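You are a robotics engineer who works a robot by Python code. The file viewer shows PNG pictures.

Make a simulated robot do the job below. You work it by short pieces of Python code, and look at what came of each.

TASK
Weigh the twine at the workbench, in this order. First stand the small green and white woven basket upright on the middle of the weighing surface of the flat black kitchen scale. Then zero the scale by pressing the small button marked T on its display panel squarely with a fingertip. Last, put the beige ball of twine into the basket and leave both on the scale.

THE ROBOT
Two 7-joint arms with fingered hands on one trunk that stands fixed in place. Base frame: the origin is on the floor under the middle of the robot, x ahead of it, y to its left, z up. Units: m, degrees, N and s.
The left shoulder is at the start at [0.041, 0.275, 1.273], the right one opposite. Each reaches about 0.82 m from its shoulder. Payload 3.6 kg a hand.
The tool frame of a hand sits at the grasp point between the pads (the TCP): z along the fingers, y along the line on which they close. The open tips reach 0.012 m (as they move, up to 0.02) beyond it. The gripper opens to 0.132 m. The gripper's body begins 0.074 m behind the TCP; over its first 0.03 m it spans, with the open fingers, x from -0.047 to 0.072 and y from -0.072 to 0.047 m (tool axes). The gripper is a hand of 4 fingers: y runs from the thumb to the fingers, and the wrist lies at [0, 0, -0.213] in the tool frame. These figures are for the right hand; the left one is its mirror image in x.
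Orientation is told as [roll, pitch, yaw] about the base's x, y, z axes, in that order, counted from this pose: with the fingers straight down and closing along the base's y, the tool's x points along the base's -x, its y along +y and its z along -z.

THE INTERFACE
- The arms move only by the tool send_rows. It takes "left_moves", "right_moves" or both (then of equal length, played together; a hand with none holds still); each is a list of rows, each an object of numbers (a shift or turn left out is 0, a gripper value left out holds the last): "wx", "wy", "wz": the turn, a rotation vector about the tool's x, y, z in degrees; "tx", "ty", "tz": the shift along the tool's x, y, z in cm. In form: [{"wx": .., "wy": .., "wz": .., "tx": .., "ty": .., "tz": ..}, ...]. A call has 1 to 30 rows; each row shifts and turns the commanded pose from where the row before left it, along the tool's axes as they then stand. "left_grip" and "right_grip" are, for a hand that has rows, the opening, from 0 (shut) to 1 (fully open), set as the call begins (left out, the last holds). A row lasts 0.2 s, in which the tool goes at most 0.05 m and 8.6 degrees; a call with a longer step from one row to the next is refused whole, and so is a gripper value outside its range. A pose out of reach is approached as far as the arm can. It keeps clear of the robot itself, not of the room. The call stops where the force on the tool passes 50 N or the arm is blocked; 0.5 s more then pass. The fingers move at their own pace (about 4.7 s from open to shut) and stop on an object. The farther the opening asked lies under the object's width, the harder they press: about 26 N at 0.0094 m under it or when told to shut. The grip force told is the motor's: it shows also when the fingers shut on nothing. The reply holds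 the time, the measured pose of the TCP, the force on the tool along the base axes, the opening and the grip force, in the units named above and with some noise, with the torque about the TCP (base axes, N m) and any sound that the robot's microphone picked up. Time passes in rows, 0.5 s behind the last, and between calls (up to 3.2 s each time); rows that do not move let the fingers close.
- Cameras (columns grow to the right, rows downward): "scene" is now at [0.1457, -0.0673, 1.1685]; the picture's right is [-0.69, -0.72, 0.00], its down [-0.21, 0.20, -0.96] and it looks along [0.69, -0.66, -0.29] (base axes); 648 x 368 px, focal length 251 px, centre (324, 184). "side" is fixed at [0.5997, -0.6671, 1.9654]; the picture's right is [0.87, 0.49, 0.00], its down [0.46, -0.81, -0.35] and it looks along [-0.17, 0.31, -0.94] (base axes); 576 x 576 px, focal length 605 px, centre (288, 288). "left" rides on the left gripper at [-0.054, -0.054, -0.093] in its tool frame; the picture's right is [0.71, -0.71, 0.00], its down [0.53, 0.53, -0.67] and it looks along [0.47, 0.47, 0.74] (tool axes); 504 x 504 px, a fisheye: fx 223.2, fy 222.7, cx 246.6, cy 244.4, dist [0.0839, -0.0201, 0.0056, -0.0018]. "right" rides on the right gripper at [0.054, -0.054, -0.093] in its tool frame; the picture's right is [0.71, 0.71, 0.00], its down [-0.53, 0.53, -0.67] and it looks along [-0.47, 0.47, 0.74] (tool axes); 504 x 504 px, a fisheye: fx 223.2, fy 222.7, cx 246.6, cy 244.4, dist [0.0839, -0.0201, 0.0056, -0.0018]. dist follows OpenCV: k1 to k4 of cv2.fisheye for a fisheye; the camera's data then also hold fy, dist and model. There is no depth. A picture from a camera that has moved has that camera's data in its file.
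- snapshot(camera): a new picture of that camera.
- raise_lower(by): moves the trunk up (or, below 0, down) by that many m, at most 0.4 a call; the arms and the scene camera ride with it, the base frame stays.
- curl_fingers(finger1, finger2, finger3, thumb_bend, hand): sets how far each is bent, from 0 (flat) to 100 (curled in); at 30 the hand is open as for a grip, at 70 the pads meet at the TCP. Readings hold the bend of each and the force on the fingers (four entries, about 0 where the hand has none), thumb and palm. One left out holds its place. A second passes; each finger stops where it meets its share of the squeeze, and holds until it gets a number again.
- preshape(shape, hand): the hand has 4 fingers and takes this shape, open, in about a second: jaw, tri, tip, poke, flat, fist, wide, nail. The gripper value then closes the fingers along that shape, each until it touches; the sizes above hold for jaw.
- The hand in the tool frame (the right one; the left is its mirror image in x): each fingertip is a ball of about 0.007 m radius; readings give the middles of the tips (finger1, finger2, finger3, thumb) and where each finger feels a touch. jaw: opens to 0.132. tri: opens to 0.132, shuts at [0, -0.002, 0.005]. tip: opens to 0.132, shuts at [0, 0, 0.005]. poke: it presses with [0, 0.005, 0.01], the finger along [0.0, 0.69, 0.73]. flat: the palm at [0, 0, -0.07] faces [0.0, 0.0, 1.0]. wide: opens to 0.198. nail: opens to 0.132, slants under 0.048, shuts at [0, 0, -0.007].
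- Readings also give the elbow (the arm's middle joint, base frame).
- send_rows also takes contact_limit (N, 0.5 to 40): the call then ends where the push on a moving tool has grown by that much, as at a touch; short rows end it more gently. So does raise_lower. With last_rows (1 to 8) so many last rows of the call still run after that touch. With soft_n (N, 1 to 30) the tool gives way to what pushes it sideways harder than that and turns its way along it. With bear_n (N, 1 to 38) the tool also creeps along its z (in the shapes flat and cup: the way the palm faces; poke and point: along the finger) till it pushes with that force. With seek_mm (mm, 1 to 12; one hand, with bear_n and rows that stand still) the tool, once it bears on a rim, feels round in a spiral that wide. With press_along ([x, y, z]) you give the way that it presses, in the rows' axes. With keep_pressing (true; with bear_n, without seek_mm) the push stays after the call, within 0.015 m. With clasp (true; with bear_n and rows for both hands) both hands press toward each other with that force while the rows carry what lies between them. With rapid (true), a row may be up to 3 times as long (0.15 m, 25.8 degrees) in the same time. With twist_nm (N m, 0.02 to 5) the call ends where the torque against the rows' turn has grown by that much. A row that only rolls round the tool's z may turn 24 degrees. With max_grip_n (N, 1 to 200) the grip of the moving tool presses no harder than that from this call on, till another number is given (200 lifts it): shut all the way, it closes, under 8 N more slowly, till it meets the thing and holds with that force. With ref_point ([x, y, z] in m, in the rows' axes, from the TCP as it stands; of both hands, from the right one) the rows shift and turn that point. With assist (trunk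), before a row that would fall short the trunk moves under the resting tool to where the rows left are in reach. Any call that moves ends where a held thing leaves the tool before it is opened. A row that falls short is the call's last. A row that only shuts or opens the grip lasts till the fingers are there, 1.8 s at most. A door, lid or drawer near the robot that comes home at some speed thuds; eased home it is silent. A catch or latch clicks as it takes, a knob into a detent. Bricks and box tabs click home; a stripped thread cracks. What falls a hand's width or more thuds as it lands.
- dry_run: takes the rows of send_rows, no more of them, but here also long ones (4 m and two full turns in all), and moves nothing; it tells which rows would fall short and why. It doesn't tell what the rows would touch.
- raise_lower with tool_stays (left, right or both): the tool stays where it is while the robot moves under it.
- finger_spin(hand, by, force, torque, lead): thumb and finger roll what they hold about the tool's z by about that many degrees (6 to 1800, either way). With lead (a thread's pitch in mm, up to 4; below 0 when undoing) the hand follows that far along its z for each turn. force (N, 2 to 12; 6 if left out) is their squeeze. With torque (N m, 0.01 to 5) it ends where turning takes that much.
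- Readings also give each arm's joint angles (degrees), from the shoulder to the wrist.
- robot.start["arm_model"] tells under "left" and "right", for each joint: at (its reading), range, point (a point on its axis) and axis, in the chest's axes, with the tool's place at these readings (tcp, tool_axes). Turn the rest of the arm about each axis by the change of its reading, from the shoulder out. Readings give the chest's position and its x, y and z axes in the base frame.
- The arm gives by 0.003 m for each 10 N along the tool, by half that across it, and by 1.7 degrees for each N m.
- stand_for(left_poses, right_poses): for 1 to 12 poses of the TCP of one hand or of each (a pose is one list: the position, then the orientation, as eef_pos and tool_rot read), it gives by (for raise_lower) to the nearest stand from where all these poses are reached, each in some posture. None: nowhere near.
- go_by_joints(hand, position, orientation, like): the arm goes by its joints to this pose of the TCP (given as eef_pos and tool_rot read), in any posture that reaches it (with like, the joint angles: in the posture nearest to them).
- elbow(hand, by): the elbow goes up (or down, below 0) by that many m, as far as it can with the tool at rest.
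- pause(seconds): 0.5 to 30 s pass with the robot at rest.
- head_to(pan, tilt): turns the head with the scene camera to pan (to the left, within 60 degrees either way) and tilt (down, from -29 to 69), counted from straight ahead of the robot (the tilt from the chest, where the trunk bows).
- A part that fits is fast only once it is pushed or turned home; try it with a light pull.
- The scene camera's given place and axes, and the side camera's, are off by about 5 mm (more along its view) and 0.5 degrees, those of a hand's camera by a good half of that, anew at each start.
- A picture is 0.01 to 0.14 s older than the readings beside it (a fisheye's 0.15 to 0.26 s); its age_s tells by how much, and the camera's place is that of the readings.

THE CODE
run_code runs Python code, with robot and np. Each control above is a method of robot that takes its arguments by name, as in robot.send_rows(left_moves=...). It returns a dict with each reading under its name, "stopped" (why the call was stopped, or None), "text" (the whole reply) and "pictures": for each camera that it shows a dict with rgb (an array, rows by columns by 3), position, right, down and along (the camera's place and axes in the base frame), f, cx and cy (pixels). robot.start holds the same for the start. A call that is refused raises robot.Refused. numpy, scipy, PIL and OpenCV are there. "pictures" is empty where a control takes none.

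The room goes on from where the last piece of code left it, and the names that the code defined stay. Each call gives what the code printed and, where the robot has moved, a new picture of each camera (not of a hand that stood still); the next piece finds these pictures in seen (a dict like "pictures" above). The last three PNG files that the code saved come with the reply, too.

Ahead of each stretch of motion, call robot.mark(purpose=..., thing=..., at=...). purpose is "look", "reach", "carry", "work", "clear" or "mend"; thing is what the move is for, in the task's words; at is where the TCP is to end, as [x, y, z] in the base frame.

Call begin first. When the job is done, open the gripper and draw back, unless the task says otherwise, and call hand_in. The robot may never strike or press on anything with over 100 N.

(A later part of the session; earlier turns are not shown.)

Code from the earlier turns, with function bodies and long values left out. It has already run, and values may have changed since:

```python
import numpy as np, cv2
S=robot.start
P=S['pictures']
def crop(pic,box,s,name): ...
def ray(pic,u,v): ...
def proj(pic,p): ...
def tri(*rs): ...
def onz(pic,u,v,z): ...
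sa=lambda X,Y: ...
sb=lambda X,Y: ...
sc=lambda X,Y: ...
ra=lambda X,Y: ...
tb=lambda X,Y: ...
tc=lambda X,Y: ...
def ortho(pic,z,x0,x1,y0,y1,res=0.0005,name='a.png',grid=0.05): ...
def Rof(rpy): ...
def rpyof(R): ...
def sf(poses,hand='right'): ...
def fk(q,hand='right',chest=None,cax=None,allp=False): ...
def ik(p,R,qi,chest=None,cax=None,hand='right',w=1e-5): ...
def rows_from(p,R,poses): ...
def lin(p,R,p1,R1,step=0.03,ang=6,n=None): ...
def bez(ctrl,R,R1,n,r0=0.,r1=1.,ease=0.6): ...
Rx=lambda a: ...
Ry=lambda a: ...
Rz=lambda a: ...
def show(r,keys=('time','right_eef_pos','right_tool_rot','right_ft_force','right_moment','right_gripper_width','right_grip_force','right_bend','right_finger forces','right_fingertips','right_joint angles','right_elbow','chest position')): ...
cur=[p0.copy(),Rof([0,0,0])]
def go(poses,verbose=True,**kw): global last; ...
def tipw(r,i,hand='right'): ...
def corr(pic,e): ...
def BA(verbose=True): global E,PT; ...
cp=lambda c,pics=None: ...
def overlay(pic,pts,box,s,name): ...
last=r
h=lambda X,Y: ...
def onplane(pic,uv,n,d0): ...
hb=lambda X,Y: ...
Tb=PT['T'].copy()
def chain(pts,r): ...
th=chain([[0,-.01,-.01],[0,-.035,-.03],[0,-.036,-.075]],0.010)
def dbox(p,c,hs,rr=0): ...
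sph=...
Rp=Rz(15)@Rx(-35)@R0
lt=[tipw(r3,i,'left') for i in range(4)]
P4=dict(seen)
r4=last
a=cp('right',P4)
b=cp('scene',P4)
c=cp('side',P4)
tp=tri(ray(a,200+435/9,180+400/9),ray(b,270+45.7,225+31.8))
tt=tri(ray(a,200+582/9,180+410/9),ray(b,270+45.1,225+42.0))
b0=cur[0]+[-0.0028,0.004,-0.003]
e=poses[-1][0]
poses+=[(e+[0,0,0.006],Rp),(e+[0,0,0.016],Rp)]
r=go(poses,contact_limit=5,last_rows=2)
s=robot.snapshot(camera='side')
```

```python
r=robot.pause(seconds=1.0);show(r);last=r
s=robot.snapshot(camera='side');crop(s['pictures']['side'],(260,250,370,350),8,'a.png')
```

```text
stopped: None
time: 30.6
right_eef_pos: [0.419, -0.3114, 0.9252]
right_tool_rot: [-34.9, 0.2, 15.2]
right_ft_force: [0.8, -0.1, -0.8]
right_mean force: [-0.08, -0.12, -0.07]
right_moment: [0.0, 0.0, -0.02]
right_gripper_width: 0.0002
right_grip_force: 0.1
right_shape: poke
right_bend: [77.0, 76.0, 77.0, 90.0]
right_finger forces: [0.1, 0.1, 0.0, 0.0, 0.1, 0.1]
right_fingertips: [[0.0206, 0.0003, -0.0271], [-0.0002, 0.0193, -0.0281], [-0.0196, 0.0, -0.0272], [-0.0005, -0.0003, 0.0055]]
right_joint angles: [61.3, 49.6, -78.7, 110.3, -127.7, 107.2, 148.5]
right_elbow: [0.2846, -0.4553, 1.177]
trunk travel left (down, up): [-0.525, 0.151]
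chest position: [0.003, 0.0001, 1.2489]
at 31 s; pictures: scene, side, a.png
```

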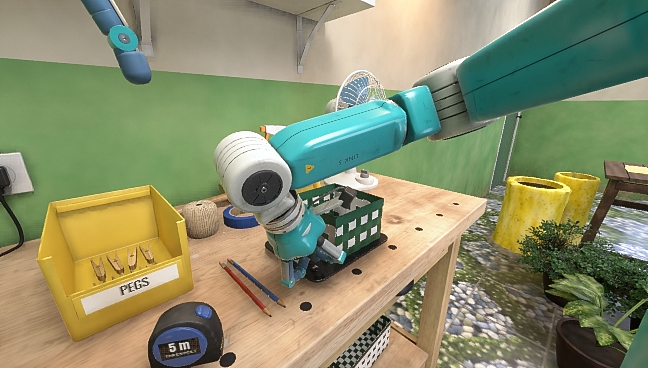

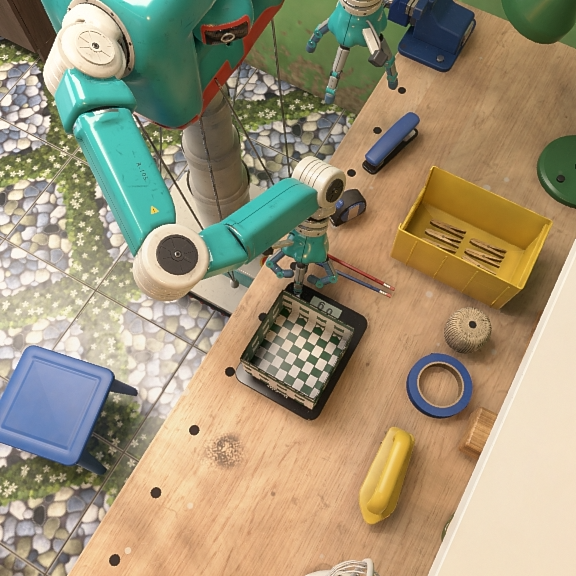

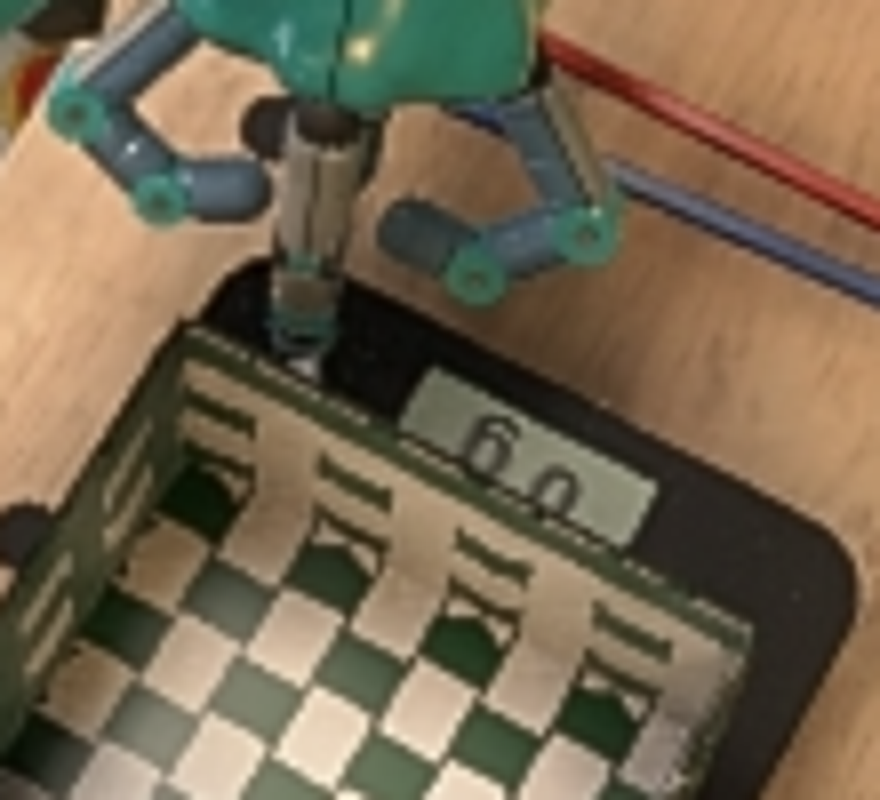

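```python
cur[0],cur[1]=np.array(last['right_eef_pos'])+[0.001,0,0],Rp
sd=cp('side',P);sn=cp('scene',P);rt=cp('right',P)
tw=tri(ray(sd,*tc(495,327)),ray(sn,*tb(293,267)),ray(rt,*ra(514,870)));print(tw)
print('tape',tri(ray(sd,*tc(304,688)),ray(sn,*tb(573,300))))
print('bin back top',tri(ray(sd,*tc(790,113)),ray(sn,151,185.5)))
print('bin front top',tri(ray(sd,399,228),ray(sn,*tb(207,358))))
print('bin bottom',onz(sd,*tc(655,237),0.88),onz(sn,193,289,0.88))
print('mallet',tri(ray(sd,*tc(552,828)),ray(sn,*tb(515,190))), 'handle',[onz(sn,*tb(*p),0.905) for p in ((460,218),(340,250),(170,300))])
c=tw[0]
ring=lambda r,z:[[c[0]+r*np.cos(a),c[1]+r*np.sin(a),z] for a in np.linspace(0,2*np.pi,24,endpoint=False)]
pts=ring(0.04,0.916)+ring(0.028,0.951)+ring(0.028,0.881)
overlay(sn,pts,(170,185,240,250),14,'a.png')
overlay(sd,pts,(435,295,505,365),14,'b.png')
overlay(cp('right',P4),pts,(40,290,140,400),9,'c.png')
```

```text
(array([ 0.7221, -0.2295,  0.9525]), [0.0002546312627878525, 0.00021152975376172086, 0.00036899832709718364])
tape (array([ 0.7233, -0.3393,  0.9059]), [9.40860687680059e-05, 9.40860687680524e-05])
bin back top (array([ 0.7623, -0.1532,  1.0051]), [0.0005617646216026417, 0.0005617646216026401])
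bin front top (array([ 0.5318, -0.1531,  1.0061]), [0.00040564794593072023, 0.00040564794593070104])
bin bottom [ 0.7627 -0.1457  0.88  ] [ 0.5387 -0.1494  0.88  ]
mallet (array([ 0.7969, -0.3504,  0.9354]), [0.00016541059026899972, 0.000165410590269067]) handle [array([ 0.8598, -0.348 ,  0.905 ]), array([ 0.856 , -0.2882,  0.905 ]), array([ 0.8456, -0.2126,  0.905 ])]
at 31 s; pictures: a.png, b.png, c.png
```

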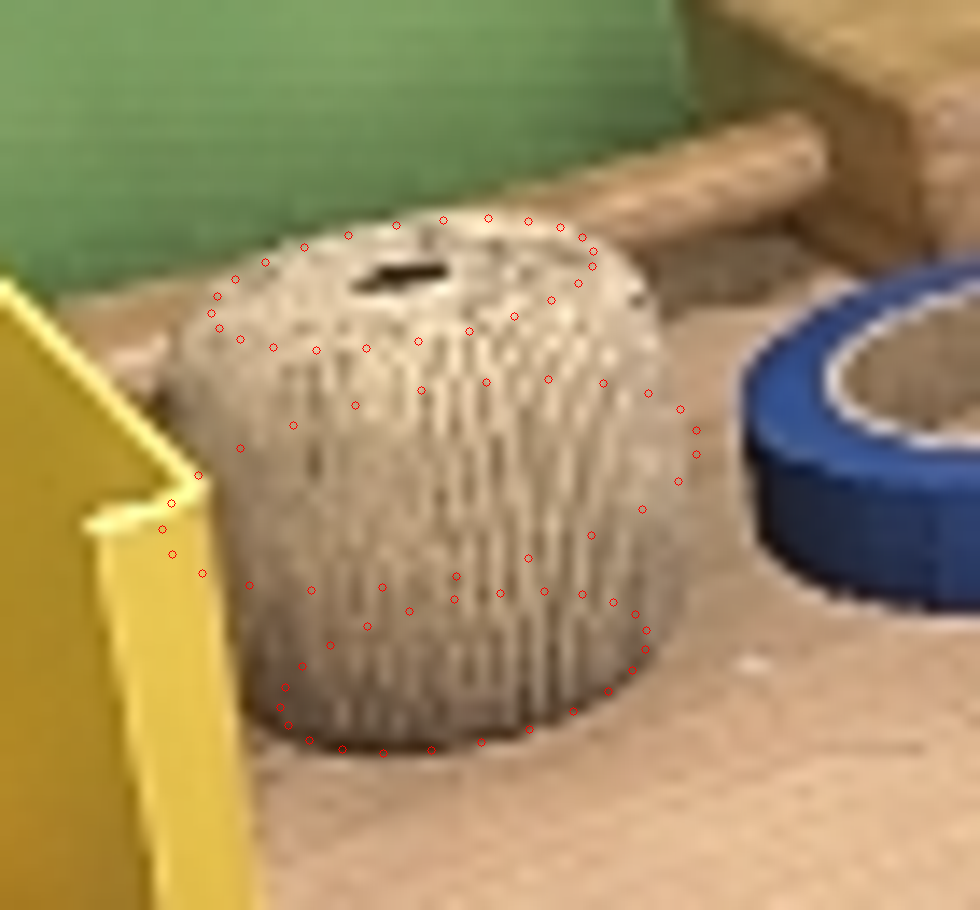

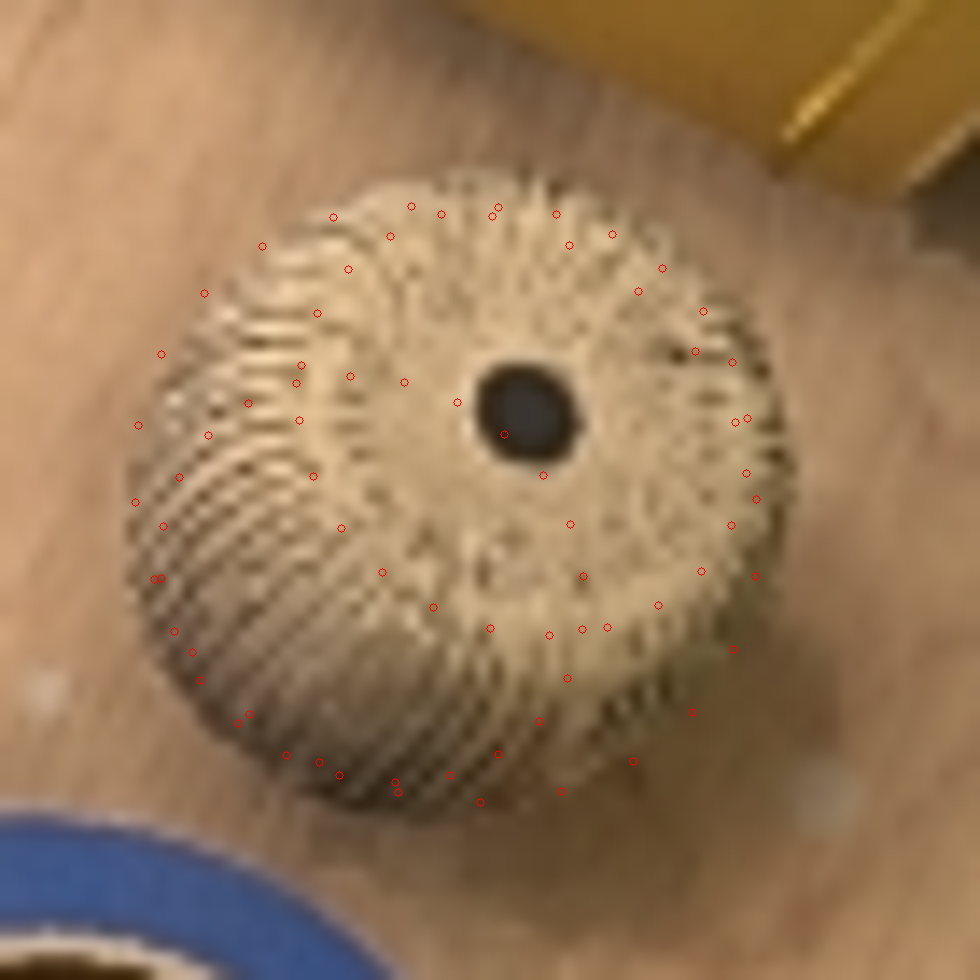

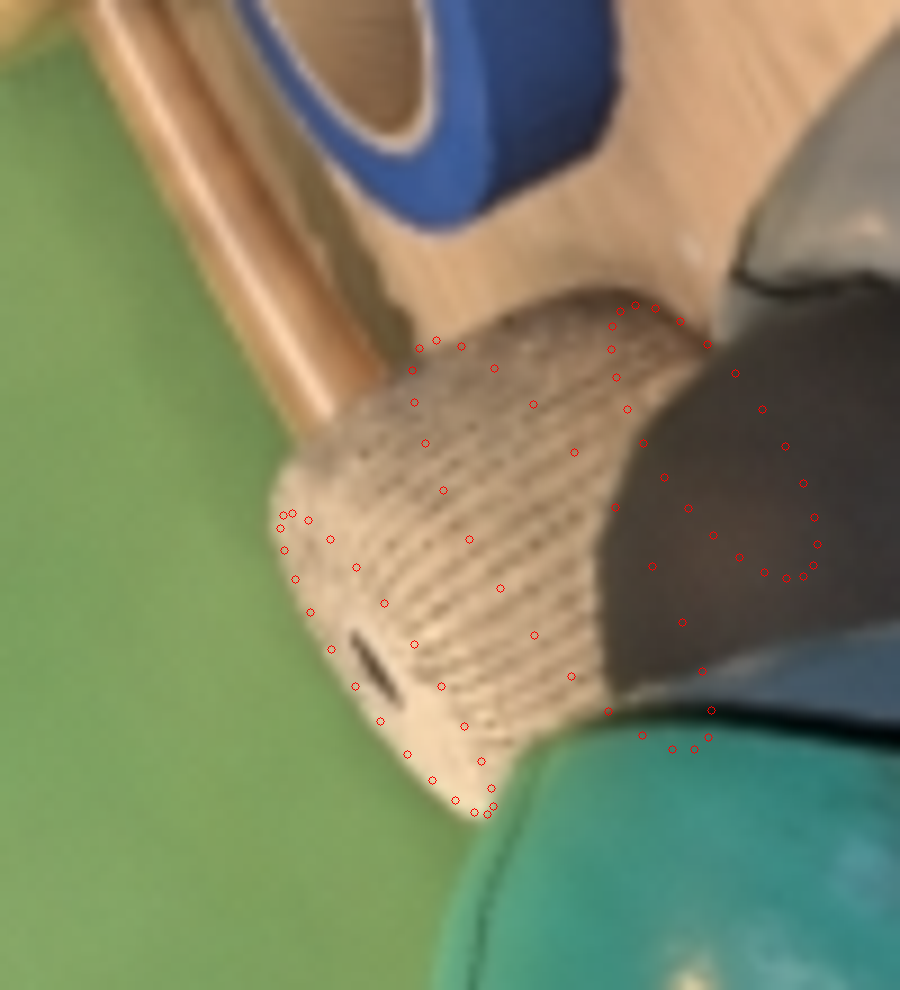

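```python
Rw=Ry(-30)@Rof([0,0,45]);print(rpyof(Rw))
cw=np.array([0.722,-0.2295,0.915]);gw=cw-Rw@[0,0,0.007];print(gw)
pw=gw+[-0.02,0,0.085]
poses=bez([cur[0],[0.42,-0.295,1.0],[0.45,-0.265,1.06],[0.62,-0.235,1.05],pw],cur[1],Rw,15,0.05,0.9,ease=0.75)
q=np.array(last['right_joint angles']);pp,RR=cur
for p,R in poses:
    q,e,a=ik(p,R,q);pts=fk(q,allp=True)[2]
    db=min(dbox(p+R@c,np.array([.478,-.419,.943]),np.array([.072,.072,.045]))-r for c,r in sph+th)
    dy=min(dbox(p+R@c,np.array([.647,-.07,.943]),np.array([.118,.084,.064]))-r for c,r in sph+th)
    print(p,round(np.linalg.norm(p-pp),3),round(db,3),round(dy,3),'wrist',pts[5],'toleft',round(min(np.linalg.norm(pts[5]-t) for t in lt),3),q.round(0),round(e,4));pp=p
print(robot.dry_run(right_moves=rows_from(*cur,poses+lin(pw,Rw,gw,Rw)))['text'])
print(ik(gw,Rw,q))
```

```text
[-22.2077 -20.7048  49.1066]
[ 0.7185 -0.2295  0.9211]
[ 0.4202 -0.3093  0.9344] 0.009 0.016 0.122 wrist [ 0.3865 -0.1931  1.1096] toleft 0.125 [  62.   50.  -78.  111. -127.  107.  148.] 0.0
[ 0.4215 -0.3054  0.9495] 0.016 0.02 0.118 wrist [ 0.3796 -0.1964  1.1276] toleft 0.116 [  63.   52.  -77.  114. -127.  106.  147.] 0.0
[ 0.4259 -0.2993  0.9691] 0.021 0.03 0.111 wrist [ 0.3762 -0.198   1.1496] toleft 0.107 [  64.   54.  -76.  117. -126.  106.  145.] 0.0
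[ 0.4363 -0.2911  0.9906] 0.025 0.043 0.101 wrist [ 0.379  -0.1979  1.1732] toleft 0.101 [  66.   55.  -74.  118. -124.  105.  142.] 0.0
[ 0.4547 -0.2814  1.0101] 0.029 0.057 0.092 wrist [ 0.3903 -0.1967  1.1945] toleft 0.103 [  68.   55.  -72.  117. -123.  103.  138.] 0.0
[ 0.4803 -0.2715  1.0246] 0.031 0.071 0.086 wrist [ 0.4092 -0.1957  1.2104] toleft 0.113 [  70.   54.  -71.  113. -123.  100.  133.] 0.0
[ 0.5101 -0.2624  1.0334] 0.032 0.082 0.073 wrist [ 0.4328 -0.1959  1.2202] toleft 0.128 [  72.   53.  -70.  107. -123.   96.  128.] 0.0
[ 0.5418 -0.2543  1.0373] 0.033 0.088 0.055 wrist [ 0.4586 -0.1974  1.2249] toleft 0.148 [  73.   51.  -69.  101. -123.   92.  122.] 0.0
[ 0.5736 -0.2475  1.0375] 0.032 0.091 0.046 wrist [ 0.485  -0.2004  1.2253] toleft 0.17 [  74.   49.  -69.   94. -123.   87.  116.] 0.0
[ 0.604  -0.2418  1.0347] 0.031 0.09 0.043 wrist [ 0.5106 -0.2049  1.2224] toleft 0.192 [  74.   46.  -68.   87. -123.   82.  110.] 0.0
[ 0.6319 -0.2373  1.0298] 0.029 0.09 0.039 wrist [ 0.5341 -0.2107  1.217 ] toleft 0.214 [  74.   44.  -68.   79. -122.   76.  104.] 0.0
[ 0.6561 -0.2339  1.0235] 0.025 0.094 0.034 wrist [ 0.5545 -0.2178  1.2099] toleft 0.23 [  74.   41.  -67.   72. -121.   71.   97.] 0.0
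[ 0.6758 -0.2315  1.0167] 0.021 0.102 0.031 wrist [ 0.5709 -0.2262  1.2018] toleft 0.246 [  74.   39.  -67.   66. -119.   66.   91.] 0.0
[ 0.6901 -0.2302  1.0104] 0.016 0.11 0.029 wrist [ 0.5837 -0.2302  1.1948] toleft 0.256 [  74.   37.  -66.   60. -118.   63.   86.] 0.0
[ 0.6985 -0.2295  1.0061] 0.009 0.115 0.026 wrist [ 0.5921 -0.2295  1.1905] toleft 0.261 [  74.   35.  -66.   56. -118.   62.   84.] 0.0
every row is in reach
right fingertips at the last pose, as now bent (base frame): [[0.694, -0.243, 0.938], [0.694, -0.215, 0.938], [0.718, -0.216, 0.952], [0.722, -0.229, 0.916]]
(array([  71.0661,   21.4985,  -65.9905,   30.1987, -116.0048,   50.0012,
         71.9048]), np.float64(4.746857981585215e-06), np.float64(0.0004221840124183472))
at 31 s; pictures: scene, side
```

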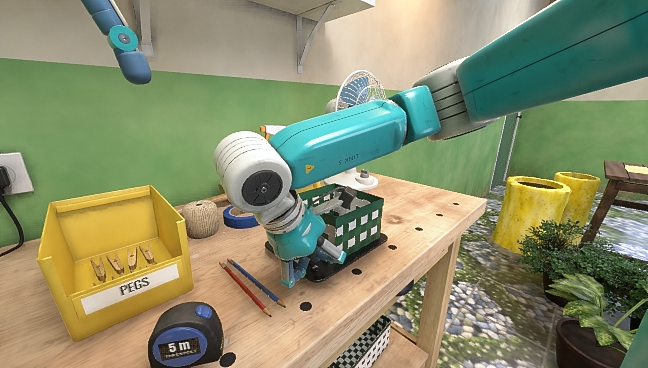

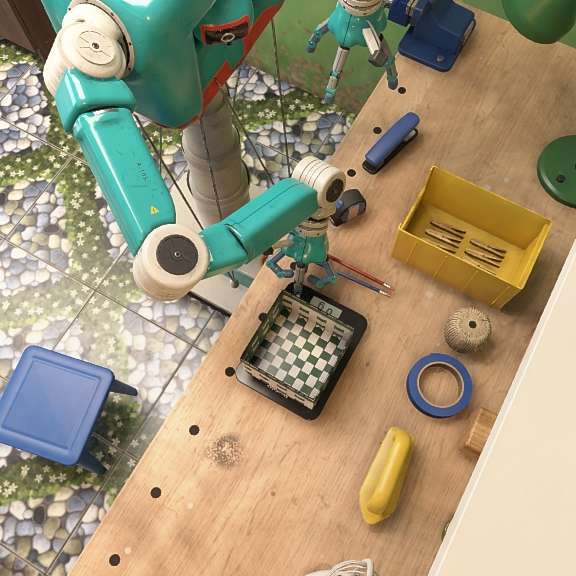

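```python
poses=bez([cur[0],[0.424,-0.30,0.985],[0.49,-0.285,1.04],[0.62,-0.245,1.05],pw],cur[1],Rw,15,0.05,0.9,ease=0.75)
q=np.array(last['right_joint angles']);m=[]
for p,R in poses:
    q,e,a=ik(p,R,q);pts=fk(q,allp=True)[2]
    m.append([min(dbox(p+R@c,np.array([.478,-.419,.943]),np.array([.072,.072,.045]))-r for c,r in sph+th+[(np.array([.062,-.062,-.103]),0.022)]),min(np.linalg.norm(pts[5]-t) for t in lt)])
m=np.min(m,0);print(m)
assert m[0]>0.012 and m[1]>0.11
robot.mark(purpose='reach',thing='beige ball of twine',at=gw.tolist())
r=go(poses)
if r['stopped'] is None and np.linalg.norm(np.array(r['right_eef_pos'])-pw)<0.006:
    r=robot.preshape(shape='jaw',hand='right');show(r);last=r
```

```text
[0.0159 0.112 ]
stopped: None
time: 34.0
right_eef_pos: [0.6991, -0.2296, 1.0062]
right_tool_rot: [-22.1, -20.6, 48.8]
right_ft_force: [0.1, 0.7, 0.4]
right_moment: [-0.02, -0.01, 0.03]
right_gripper_width: 0.0002
right_grip_force: 0.1
right_shape: poke
right_bend: [77.0, 76.0, 77.0, 90.0]
right_finger forces: [0.1, 0.0, 0.1, 0.0, 0.0, 0.0]
right_fingertips: [[0.0206, 0.0003, -0.0271], [-0.0002, 0.0193, -0.0281], [-0.0196, 0.0, -0.0272], [-0.0005, -0.0003, 0.0055]]
right_joint angles: [74.5, 35.0, -66.1, 55.9, -117.5, 62.7, 84.4]
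right_elbow: [0.3377, -0.3641, 1.2128]
right joints allow a turn about the tool's z of: [110.0, -260.0]
trunk travel left (down, up): [-0.525, 0.151]
chest position: [0.0027, -0.0004, 1.2467]
stopped: None
time: 34.9
right_eef_pos: [0.6994, -0.2298, 1.0059]
right_tool_rot: [-22.2, -20.7, 48.8]
right_ft_force: [0.1, 0.5, -1.0]
right_moment: [-0.03, -0.01, 0.0]
right_gripper_width: 0.1299
right_grip_force: 0.1
right_shape: jaw
right_bend: [32.0, 31.0, 32.0, 31.0]
right_finger forces: [0.0, 0.0, 0.1, 0.1, 0.1, 0.0]
right_fingertips: [[0.0691, 0.0, 0.006], [0.0, 0.0704, 0.0057], [-0.07, -0.0001, 0.0059], [-0.0004, -0.0697, 0.0062]]
right_joint angles: [74.5, 34.9, -66.1, 55.8, -117.5, 62.6, 84.3]
right_elbow: [0.3377, -0.3641, 1.2128]
trunk travel left (down, up): [-0.525, 0.151]
chest position: [0.0027, -0.0004, 1.2467]
at 35 s; pictures: scene, right, side
```

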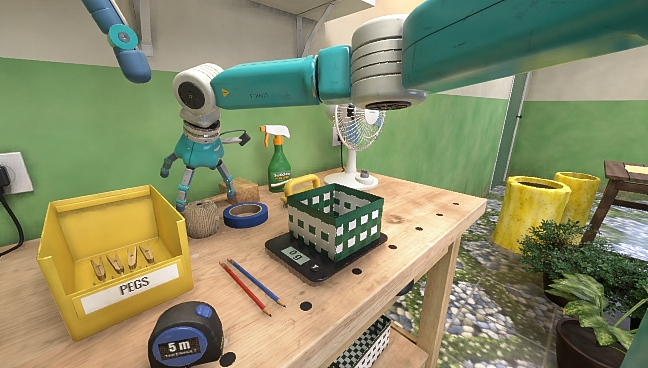

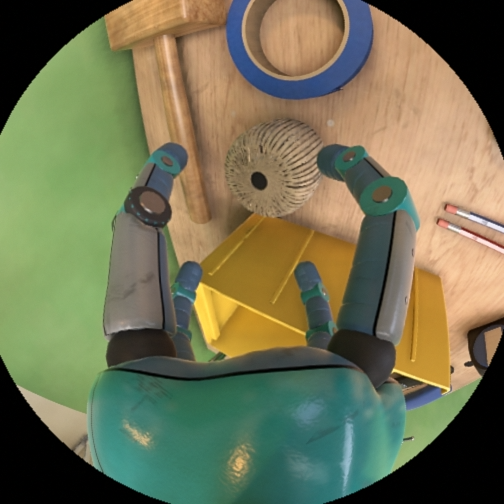

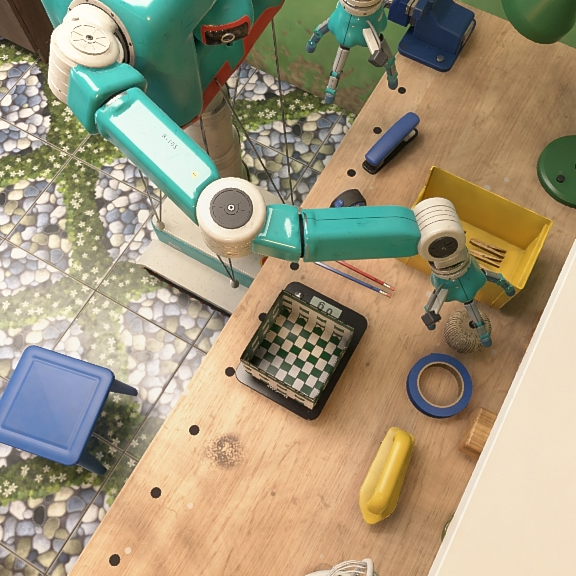

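```python
P5=dict(seen)
a=cp('right',P5);print(onz(a,259.5,181,0.9525), proj(a,tw[0]))
overlay(a,[tw[0],[0.7623,-0.1532,1.0051],[0.5318,-0.1531,1.0061]],(170,90,370,320),4,'a.png')
poses=bez([cur[0],gw+[-0.006,0,0.05],gw+[-0.002,0,0.025],gw],Rw,Rw,8)
print(np.array([p for p,_ in poses]))
print(robot.dry_run(right_moves=rows_from(*cur,poses))['text'])
```

```text
[ 0.7208 -0.2326  0.9525] [257.7434 184.4074]
[[ 0.7009 -0.2295  0.9999]
 [ 0.7044 -0.2295  0.9901]
 [ 0.7083 -0.2295  0.9779]
 [ 0.712  -0.2295  0.9644]
 [ 0.7148 -0.2295  0.9506]
 [ 0.7168 -0.2295  0.938 ]
 [ 0.7179 -0.2295  0.9277]
 [ 0.7185 -0.2295  0.9211]]
every row is in reach
right fingertips at the last pose, as now bent (base frame): [[0.68, -0.278, 0.892], [0.679, -0.179, 0.891], [0.765, -0.18, 0.941], [0.765, -0.279, 0.941]]
at 35 s; pictures: scene, side, a.png
```

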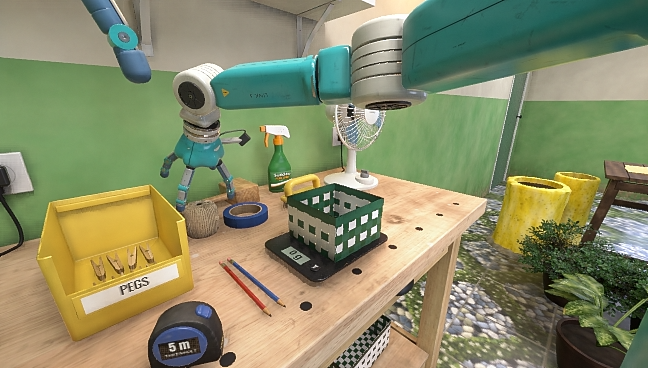

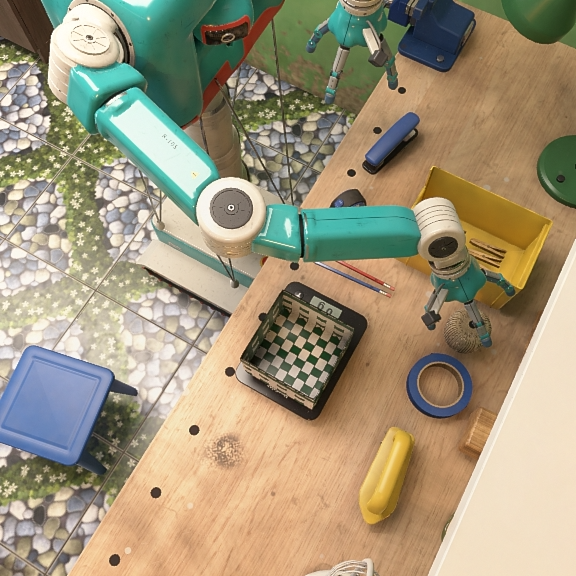

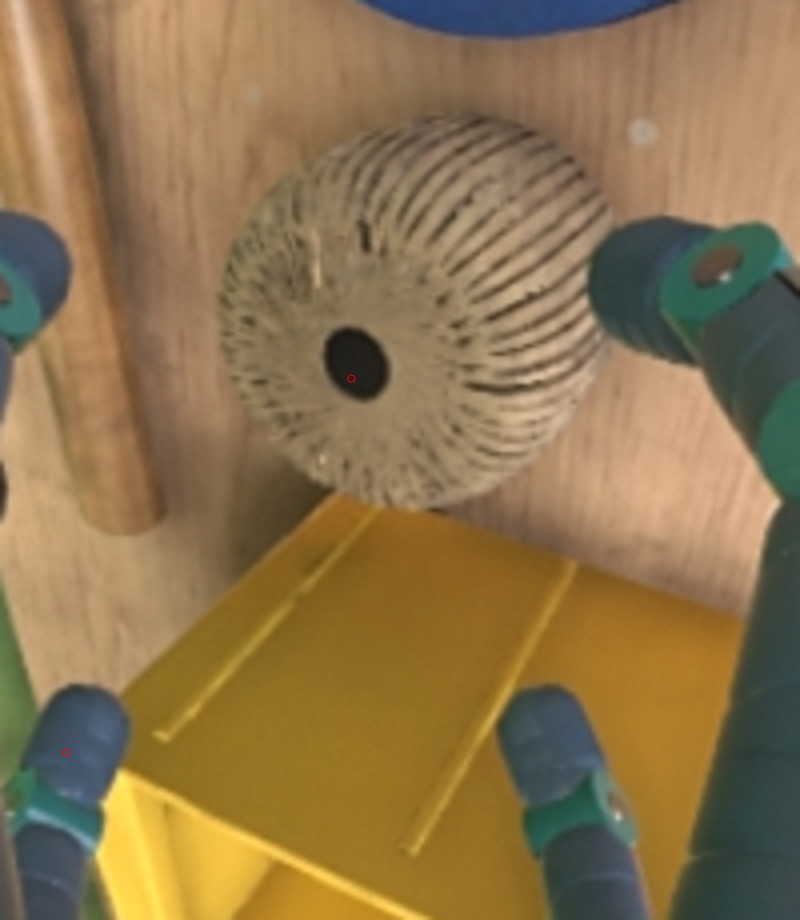

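```python
gw=np.array([0.7178,-0.231,0.9215])
poses=bez([cur[0],gw+[-0.006,0,0.05],gw+[-0.002,0,0.025],gw],Rw,Rw,8)
robot.mark(purpose='reach',thing='beige ball of twine',at=gw.tolist())
r=go(poses,right_grip=0.86)
if r['stopped'] is None and np.linalg.norm(np.array(r['right_eef_pos'])-gw)<0.005 and max(r['right_finger forces'])<1:
    r=go([(gw,Rw)]*6,right_grip=0.4,max_grip_n=10)
```

```text
stopped: None
time: 37.5
right_eef_pos: [0.7188, -0.231, 0.9232]
right_tool_rot: [-22.2, -20.6, 48.8]
right_ft_force: [-0.1, 1.0, 0.2]
right_moment: [0.02, -0.02, 0.02]
right_gripper_width: 0.1116
right_grip_force: 0.0
right_shape: jaw
right_bend: [36.0, 36.0, 36.0, 37.0]
right_finger forces: [0.0, 0.0, 0.0, 0.0, 0.1, 0.0]
right_fingertips: [[0.0623, 0.0, 0.0061], [-0.0003, 0.0622, 0.0048], [-0.0631, 0.0, 0.0055], [-0.0005, -0.0632, 0.0049]]
right_joint angles: [71.3, 22.6, -66.4, 32.1, -116.1, 50.8, 73.2]
right_elbow: [0.342, -0.3098, 1.1744]
right joints allow a turn about the tool's z of: [100.0, -240.0]
trunk travel left (down, up): [-0.525, 0.151]
chest position: [0.0027, -0.0004, 1.2467]
stopped: None
time: 40.4
right_eef_pos: [0.7189, -0.2297, 0.9224]
right_tool_rot: [-22.2, -20.6, 48.8]
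right_ft_force: [-1.1, -0.8, 1.2]
right_mean force: [-0.09, 0.13, -0.08]
right_moment: [-0.02, 0.0, 0.0]
right_gripper_width: 0.0702
right_grip_force: 10.5
right_shape: jaw
right_bend: [49.0, 49.0, 49.0, 48.0]
right_finger forces: [8.2, 9.4, 8.6, 0.0, 7.0, 0.0]
right_fingertips: [[0.0418, -0.0002, 0.0051], [0.0001, 0.042, 0.0051], [-0.0417, 0.0001, 0.0054], [-0.0004, -0.0416, 0.0048]]
right_touch: [[0.0382, -0.0001, 0.0064], [-0.0005, 0.0387, 0.0059], [-0.038, 0.0001, 0.0036], [0.0, -0.0377, 0.001]]
right_joint angles: [71.4, 22.3, -66.4, 31.7, -116.0, 50.8, 73.0]
right_elbow: [0.3392, -0.305, 1.1731]
right joints allow a turn about the tool's z of: [100.0, -240.0]
trunk travel left (down, up): [-0.525, 0.151]
chest position: [0.0028, -0.0004, 1.2467]
at 40 s; pictures: scene, right, side
```

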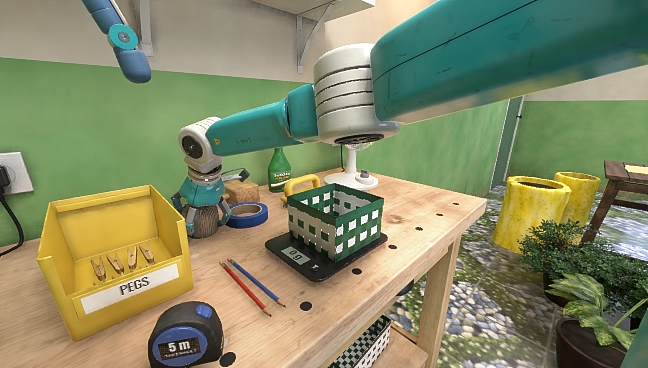

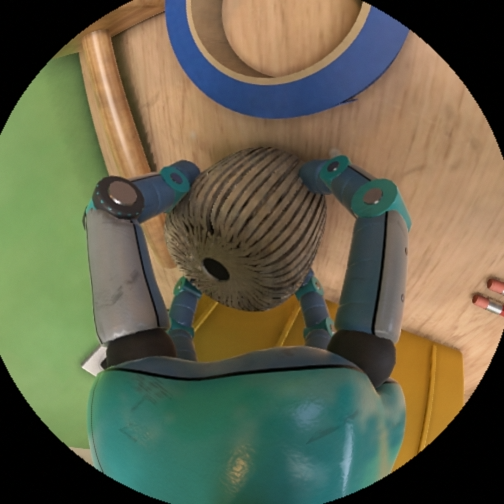

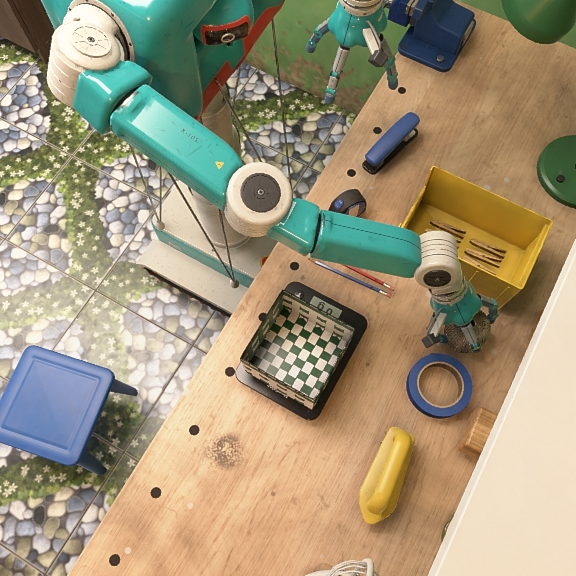

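```python
P6=dict(seen);r6=last
pt=np.array(r6['right_eef_pos']);Rt=Rof(r6['right_tool_rot']);a=cp('right',P6)
print('thumb',onplane(a,(119,192),np.array([1,0,0]),0.010),onplane(a,(176,178),np.array([1,0,0]),0.008))
print('f1',onplane(a,(374,192),np.array([0,1,0]),-0.009),onplane(a,(335,165),np.array([0,1,0]),-0.008))
print('twine top',onz(a,216,269,0.9525))
pt=np.array(S['right_eef_pos']);Rt=Rof(S['right_tool_rot']);a0=cp('right',P)
print('open f1',onplane(a0,(383,193),np.array([0,1,0]),-0.009),onplane(a0,(375,143),np.array([0,1,0]),-0.008))
ortho(cp('side',P6),0.987,0.38,0.58,-0.52,-0.32,0.00025,'a.png',0.05)
crop(P6['scene'],(160,110,270,250),7,'b.png')
crop(P6['side'],(405,230,515,370),7,'c.png')
```

```text
thumb [ 0.01   -0.0592 -0.042 ] [ 0.008  -0.0475 -0.0151]
f1 [ 0.0573 -0.009  -0.0372] [ 0.0532 -0.008  -0.01  ]
twine top [ 0.7186 -0.2316  0.9525]
open f1 [ 0.0612 -0.009  -0.0394] [ 0.072  -0.008  -0.0141]
at 40 s; pictures: a.png, b.png, c.png
```

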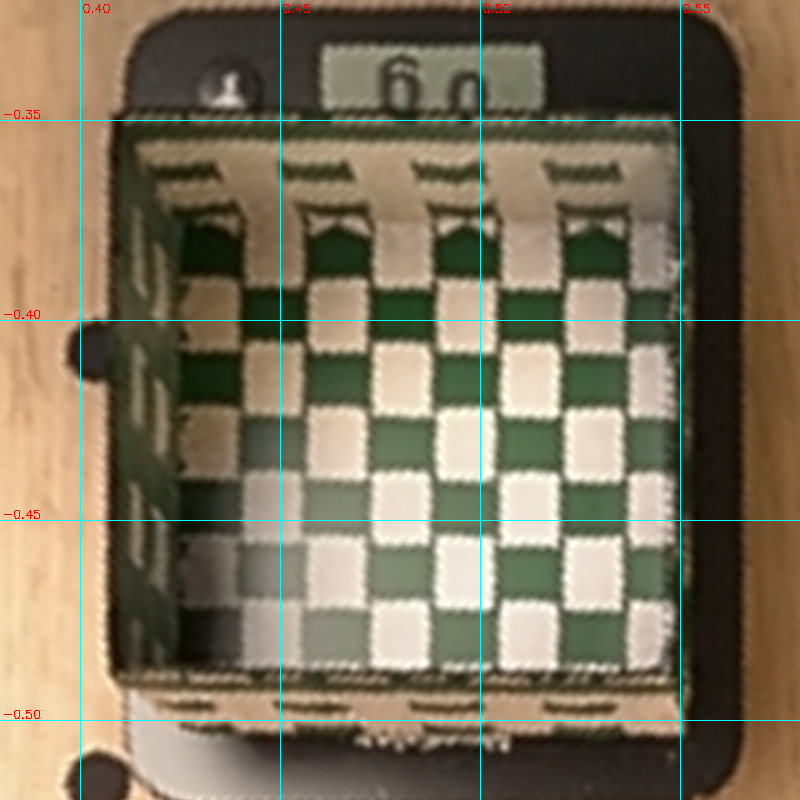

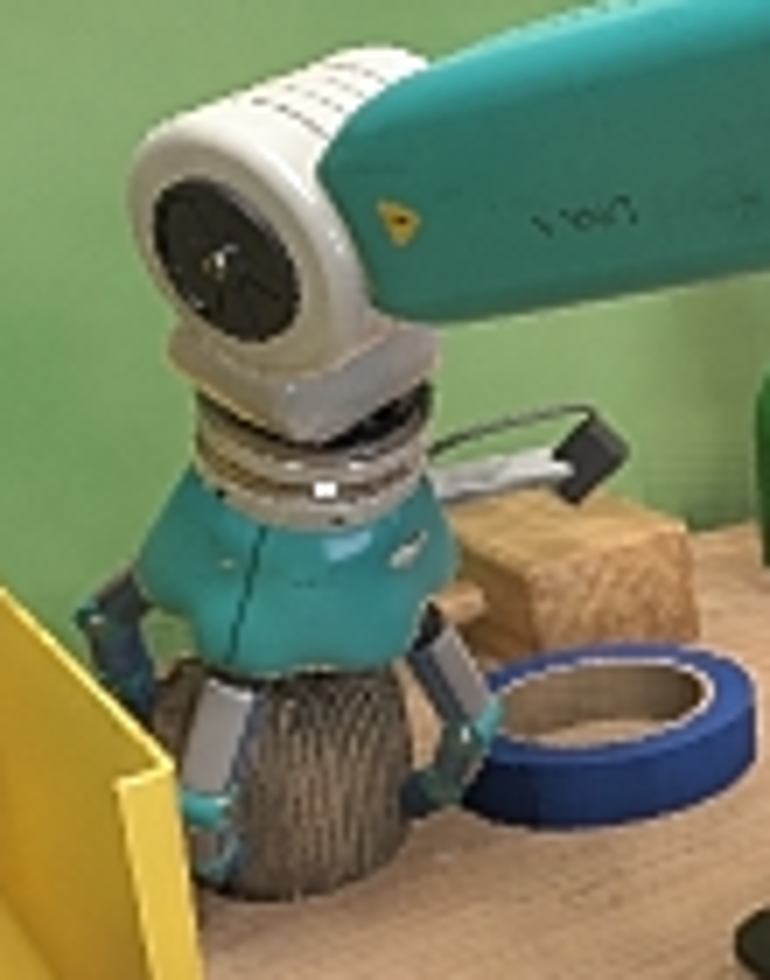

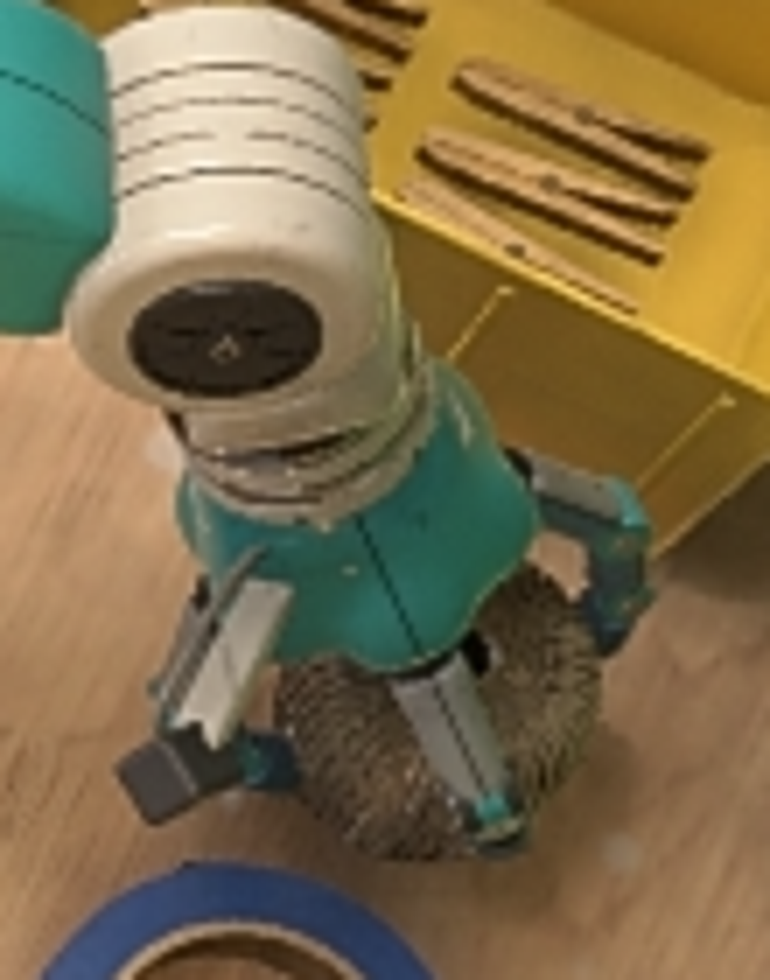

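```python
Rl=Ry(-27)@Rof([0,0,45]);al=np.array([0.490,-0.4195,1.035])
poses=bez([cur[0],cur[0]+[-0.005,0,0.11],[0.66,-0.27,1.08],[0.53,-0.39,1.085],[0.49,-0.4195,1.085],al],Rw,Rl,17,0.2,0.9,ease=0.85)
hs=[]
for d in ([1,0],[0,1],[-1,0],[0,-1]):
    hs+=chain([[d[0]*a,d[1]*a,z] for a,z in ((.042,.005),(.053,-.010))],0.008)+chain([[d[0]*a,d[1]*a,z] for a,z in ((.053,-.010),(.058,-.038),(.036,-.078))],0.012)
tws=[(Rw.T@(np.array([0.7205+0.03*np.cos(t),-0.231+0.03*np.sin(t),z])-r6['right_eef_pos']),0.01) for t in np.linspace(0,6.28,16) for z in (0.89,0.915,0.942)]
for p,R in poses:
    print(p,round(min(dbox(p+R@c,np.array([.4785,-.4195,.943]),np.array([.072,.072,.044]))-r for c,r in hs+tws),3),round(min(dbox(p+R@c,np.array([.647,-.07,.943]),np.array([.118,.084,.064]))-r for c,r in hs+tws),3))
t=robot.dry_run(right_moves=rows_from(*cur,poses+lin(al,Rl,al-[0,0,0.095],Rl)))['text'];print(t)
assert t.startswith('every')
robot.mark(purpose='carry',thing='beige ball of twine',at=[0.490,-0.4195,0.944])
r=go(poses)
```

```text
[ 0.7174 -0.2311  0.9284] 0.123 0.024
[ 0.7162 -0.2316  0.9413] 0.122 0.025
[ 0.7131 -0.2333  0.9594] 0.119 0.026
[ 0.7069 -0.2377  0.981 ] 0.111 0.031
[ 0.6959 -0.246   1.0037] 0.101 0.04
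[ 0.6796 -0.2589  1.0246] 0.09 0.056
[ 0.6592 -0.2758  1.0418] 0.078 0.076
[ 0.6362 -0.2951  1.0549] 0.065 0.099
[ 0.612  -0.3158  1.0643] 0.051 0.121
[ 0.5876 -0.3368  1.0706] 0.043 0.143
[ 0.5638 -0.3573  1.0741] 0.045 0.164
[ 0.5414 -0.3765  1.0747] 0.045 0.184
[ 0.5212 -0.3937  1.0723] 0.042 0.203
[ 0.5045 -0.4078  1.0658] 0.035 0.219
[ 0.4937 -0.4166  1.0541] 0.023 0.225
[ 0.4903 -0.4192  1.0418] 0.011 0.224
[ 0.49   -0.4195  1.035 ] 0.004 0.223
every row is in reach
right fingertips at the last pose, as now bent (base frame): [[0.467, -0.448, 0.922], [0.467, -0.389, 0.922], [0.52, -0.389, 0.949], [0.52, -0.448, 0.949]]
stopped: None
time: 44.3
right_eef_pos: [0.4922, -0.4201, 1.0365]
right_tool_rot: [-19.6, -18.9, 48.3]
right_ft_force: [0.3, -0.5, -0.8]
right_moment: [-0.01, 0.01, -0.02]
right_gripper_width: 0.0703
right_grip_force: 9.9
right_shape: jaw
right_bend: [49.0, 49.0, 49.0, 48.0]
right_finger forces: [8.0, 9.4, 9.1, 0.1, 5.2, 0.0]
right_fingertips: [[0.0418, -0.0002, 0.0051], [0.0001, 0.042, 0.0051], [-0.0412, -0.0001, 0.0044], [-0.0004, -0.0416, 0.0048]]
right_touch: [[0.0387, -0.0007, 0.0061], [0.0003, 0.0376, 0.0058], [-0.037, 0.0004, 0.0045], [-0.0005, -0.0382, 0.001]]
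right_joint angles: [54.0, 87.3, -59.4, 112.3, -107.5, 59.1, 89.6]
right_elbow: [0.1528, -0.571, 1.2773]
right joints allow a turn about the tool's z of: [80.0, -260.0]
trunk travel left (down, up): [-0.525, 0.151]
chest position: [0.0025, -0.0005, 1.2468]
at 44 s; pictures: scene, right, side
```

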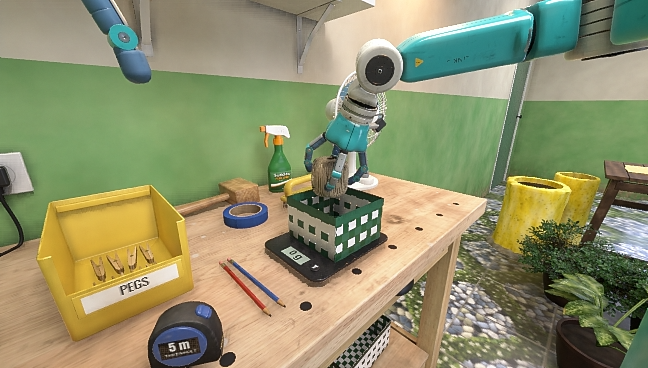

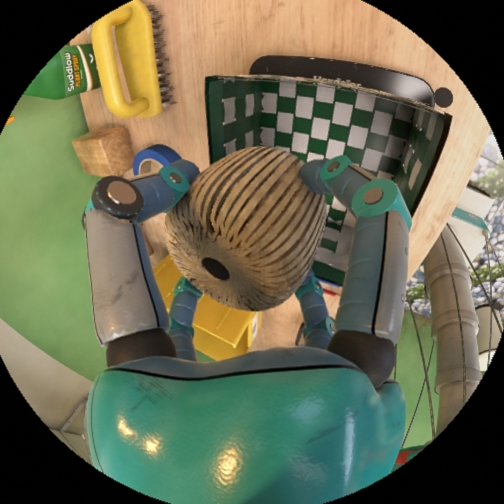

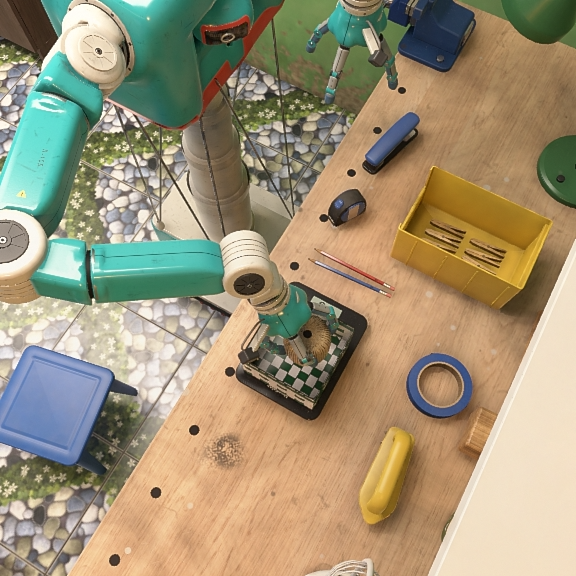

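```python
a=cp('right');c1,c2=onz(a,205,76,0.987),onz(a,452,116,0.987);print(c1,c2,(c1+c2)/2)
assert abs((c1+c2)[0]/2-0.4785)<0.005 and abs((c1+c2)[1]/2+0.49)<0.006
xy=[0.4895,-0.4195]
r=go([(np.array([*xy,z]),Rl) for z in (1.027,1.013,0.997,0.982,0.970,0.961,0.956)],verbose=False)
print(r['stopped'],r['right_eef_pos'],r['right_ft_force'],r['right_finger forces'])
if r['stopped'] is None and np.linalg.norm(r['right_ft_force'])<3:
    r=go([(np.array([*xy,z]),Rl) for z in (0.952,0.949,0.947,0.9455,0.944,0.943,0.942,0.941,0.940,0.939,0.938,0.937)],contact_limit=3)
```

```text
[ 0.548  -0.4928  0.987 ] [ 0.4064 -0.4917  0.987 ] [ 0.4772 -0.4923  0.987 ]
None [0.4896, -0.4204, 0.9552] [-0.1, 0.2, -1.0] [8.1, 9.2, 9.0, 0.0, 5.1, 0.0]
stopped: stopped in row 10 (right hand): the force on the tool changed by as much as was asked; the commanded pose now lies on the row's line, as far along as the tool got
time: 48.8
right_eef_pos: [0.4893, -0.4192, 0.9434]
right_tool_rot: [-19.5, -18.8, 48.1]
right_ft_force: [-0.7, 0.0, -0.3]
right_moment: [0.0, 0.0, 0.02]
right_gripper_width: 0.0703
right_grip_force: 9.9
right_shape: jaw
right_bend: [49.0, 49.0, 49.0, 48.0]
right_finger forces: [8.3, 9.5, 9.2, 0.0, 5.2, 0.0]
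right_fingertips: [[0.0418, -0.0002, 0.0051], [0.0001, 0.042, 0.0051], [-0.0412, -0.0001, 0.0044], [-0.0004, -0.0416, 0.0048]]
right_touch: [[0.0377, -0.0003, 0.0058], [-0.0002, 0.0381, 0.0065], [-0.0378, 0.0002, 0.0036], [-0.0007, -0.0386, 0.0008]]
right_joint angles: [45.2, 80.2, -62.6, 107.9, -119.8, 51.7, 93.8]
right_elbow: [0.1617, -0.5659, 1.2256]
right joints allow a turn about the tool's z of: [130.0, -280.0]
trunk travel left (down, up): [-0.524, 0.152]
chest position: [0.0024, -0.0004, 1.2468]
stopped in row 10 (right hand): the force on the tool changed by as much as was asked; the commanded pose now lies on the row's line, as far along as the tool got
at 49 s; pictures: scene, right, side
```

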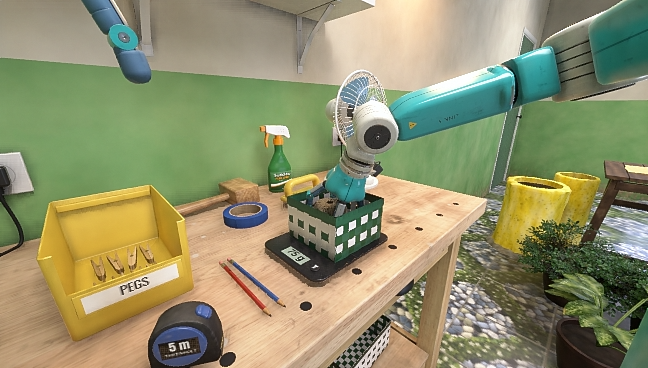

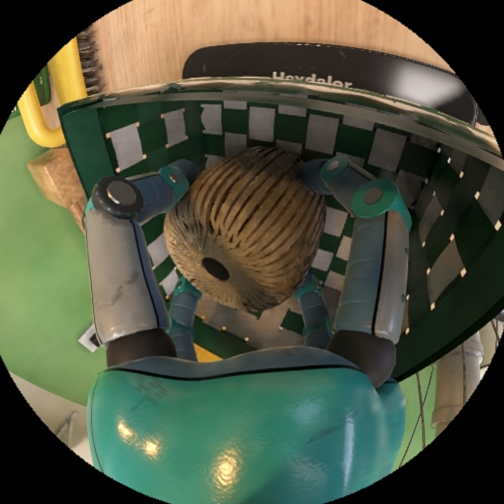

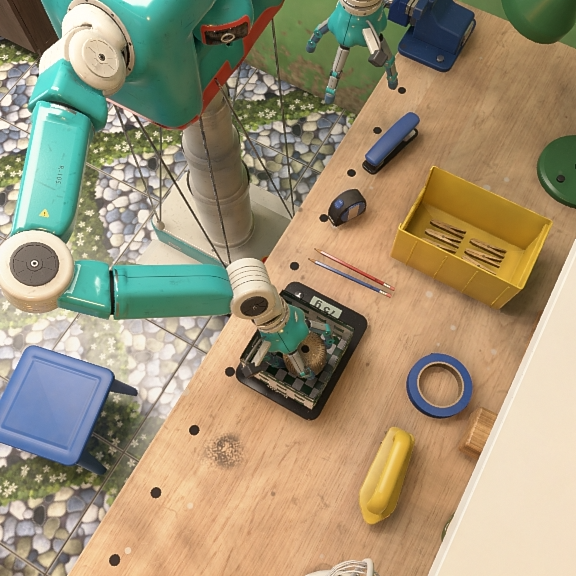

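```python
cur[0]=np.array([0.4895,-0.4195,0.9434]);cur[1]=Rl
end=np.array([0.43,-0.47,1.12])
robot.mark(purpose='clear',thing='beige ball of twine',at=end.tolist())
r=go([(cur[0].copy(),Rl)]*2,right_grip=0.77,verbose=False)
print(r['time'],r['right_gripper_width'],r['right_finger forces'],r['right_ft_force'])
assert r['right_gripper_width']>0.095 and max(r['right_finger forces'])<0.6
poses=[(np.array([*xy,z]),Rl) for z in (0.951,0.965,0.984,1.006,1.03)]
poses+=[(np.array(p),Rl) for p in ([0.486,-0.4225,1.055],[0.476,-0.431,1.078],[0.461,-0.444,1.097],[0.446,-0.457,1.110],[0.435,-0.466,1.117],end)]
t=robot.dry_run(right_moves=rows_from(*cur,poses))['text'];print(t);assert t.startswith('every')
r=go(poses)
s=robot.snapshot(camera='scene');crop(s['pictures']['scene'],(250,170,400,295),7,'a.png')
s=robot.snapshot(camera='side');crop(s['pictures']['side'],(220,260,400,440),5,'b.png')
```

```text
50.5 0.0994 [0.1, 0.1, 0.0, 0.1, 0.0, 0.0] [0.0, -0.3, 0.2]
every row is in reach
right fingertips at the last pose, as now bent (base frame): [[0.396, -0.51, 1.095], [0.397, -0.429, 1.096], [0.469, -0.429, 1.132], [0.469, -0.51, 1.132]]
stopped: None
time: 53.4
right_eef_pos: [0.4314, -0.4689, 1.1196]
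right_tool_rot: [-19.5, -18.9, 48.3]
right_ft_force: [0.1, -0.4, -0.2]
right_moment: [-0.02, -0.02, 0.03]
right_gripper_width: 0.0994
right_grip_force: 0.0
right_shape: jaw
right_bend: [39.0, 39.0, 39.0, 40.0]
right_finger forces: [0.0, 0.0, 0.0, 0.0, 0.0, 0.0]
right_fingertips: [[0.0572, 0.0001, 0.0055], [0.0002, 0.0571, 0.0058], [-0.0567, -0.0003, 0.0052], [0.0001, -0.0568, 0.0049]]
right_joint angles: [51.3, 107.1, -51.4, 118.7, -89.3, 57.8, 77.8]
right_elbow: [0.0661, -0.5791, 1.349]
right joints allow a turn about the tool's z of: [90.0, -250.0]
trunk travel left (down, up): [-0.524, 0.152]
chest position: [0.0023, -0.0004, 1.2468]
at 53 s; pictures: scene, right, side, a.png, b.png
```

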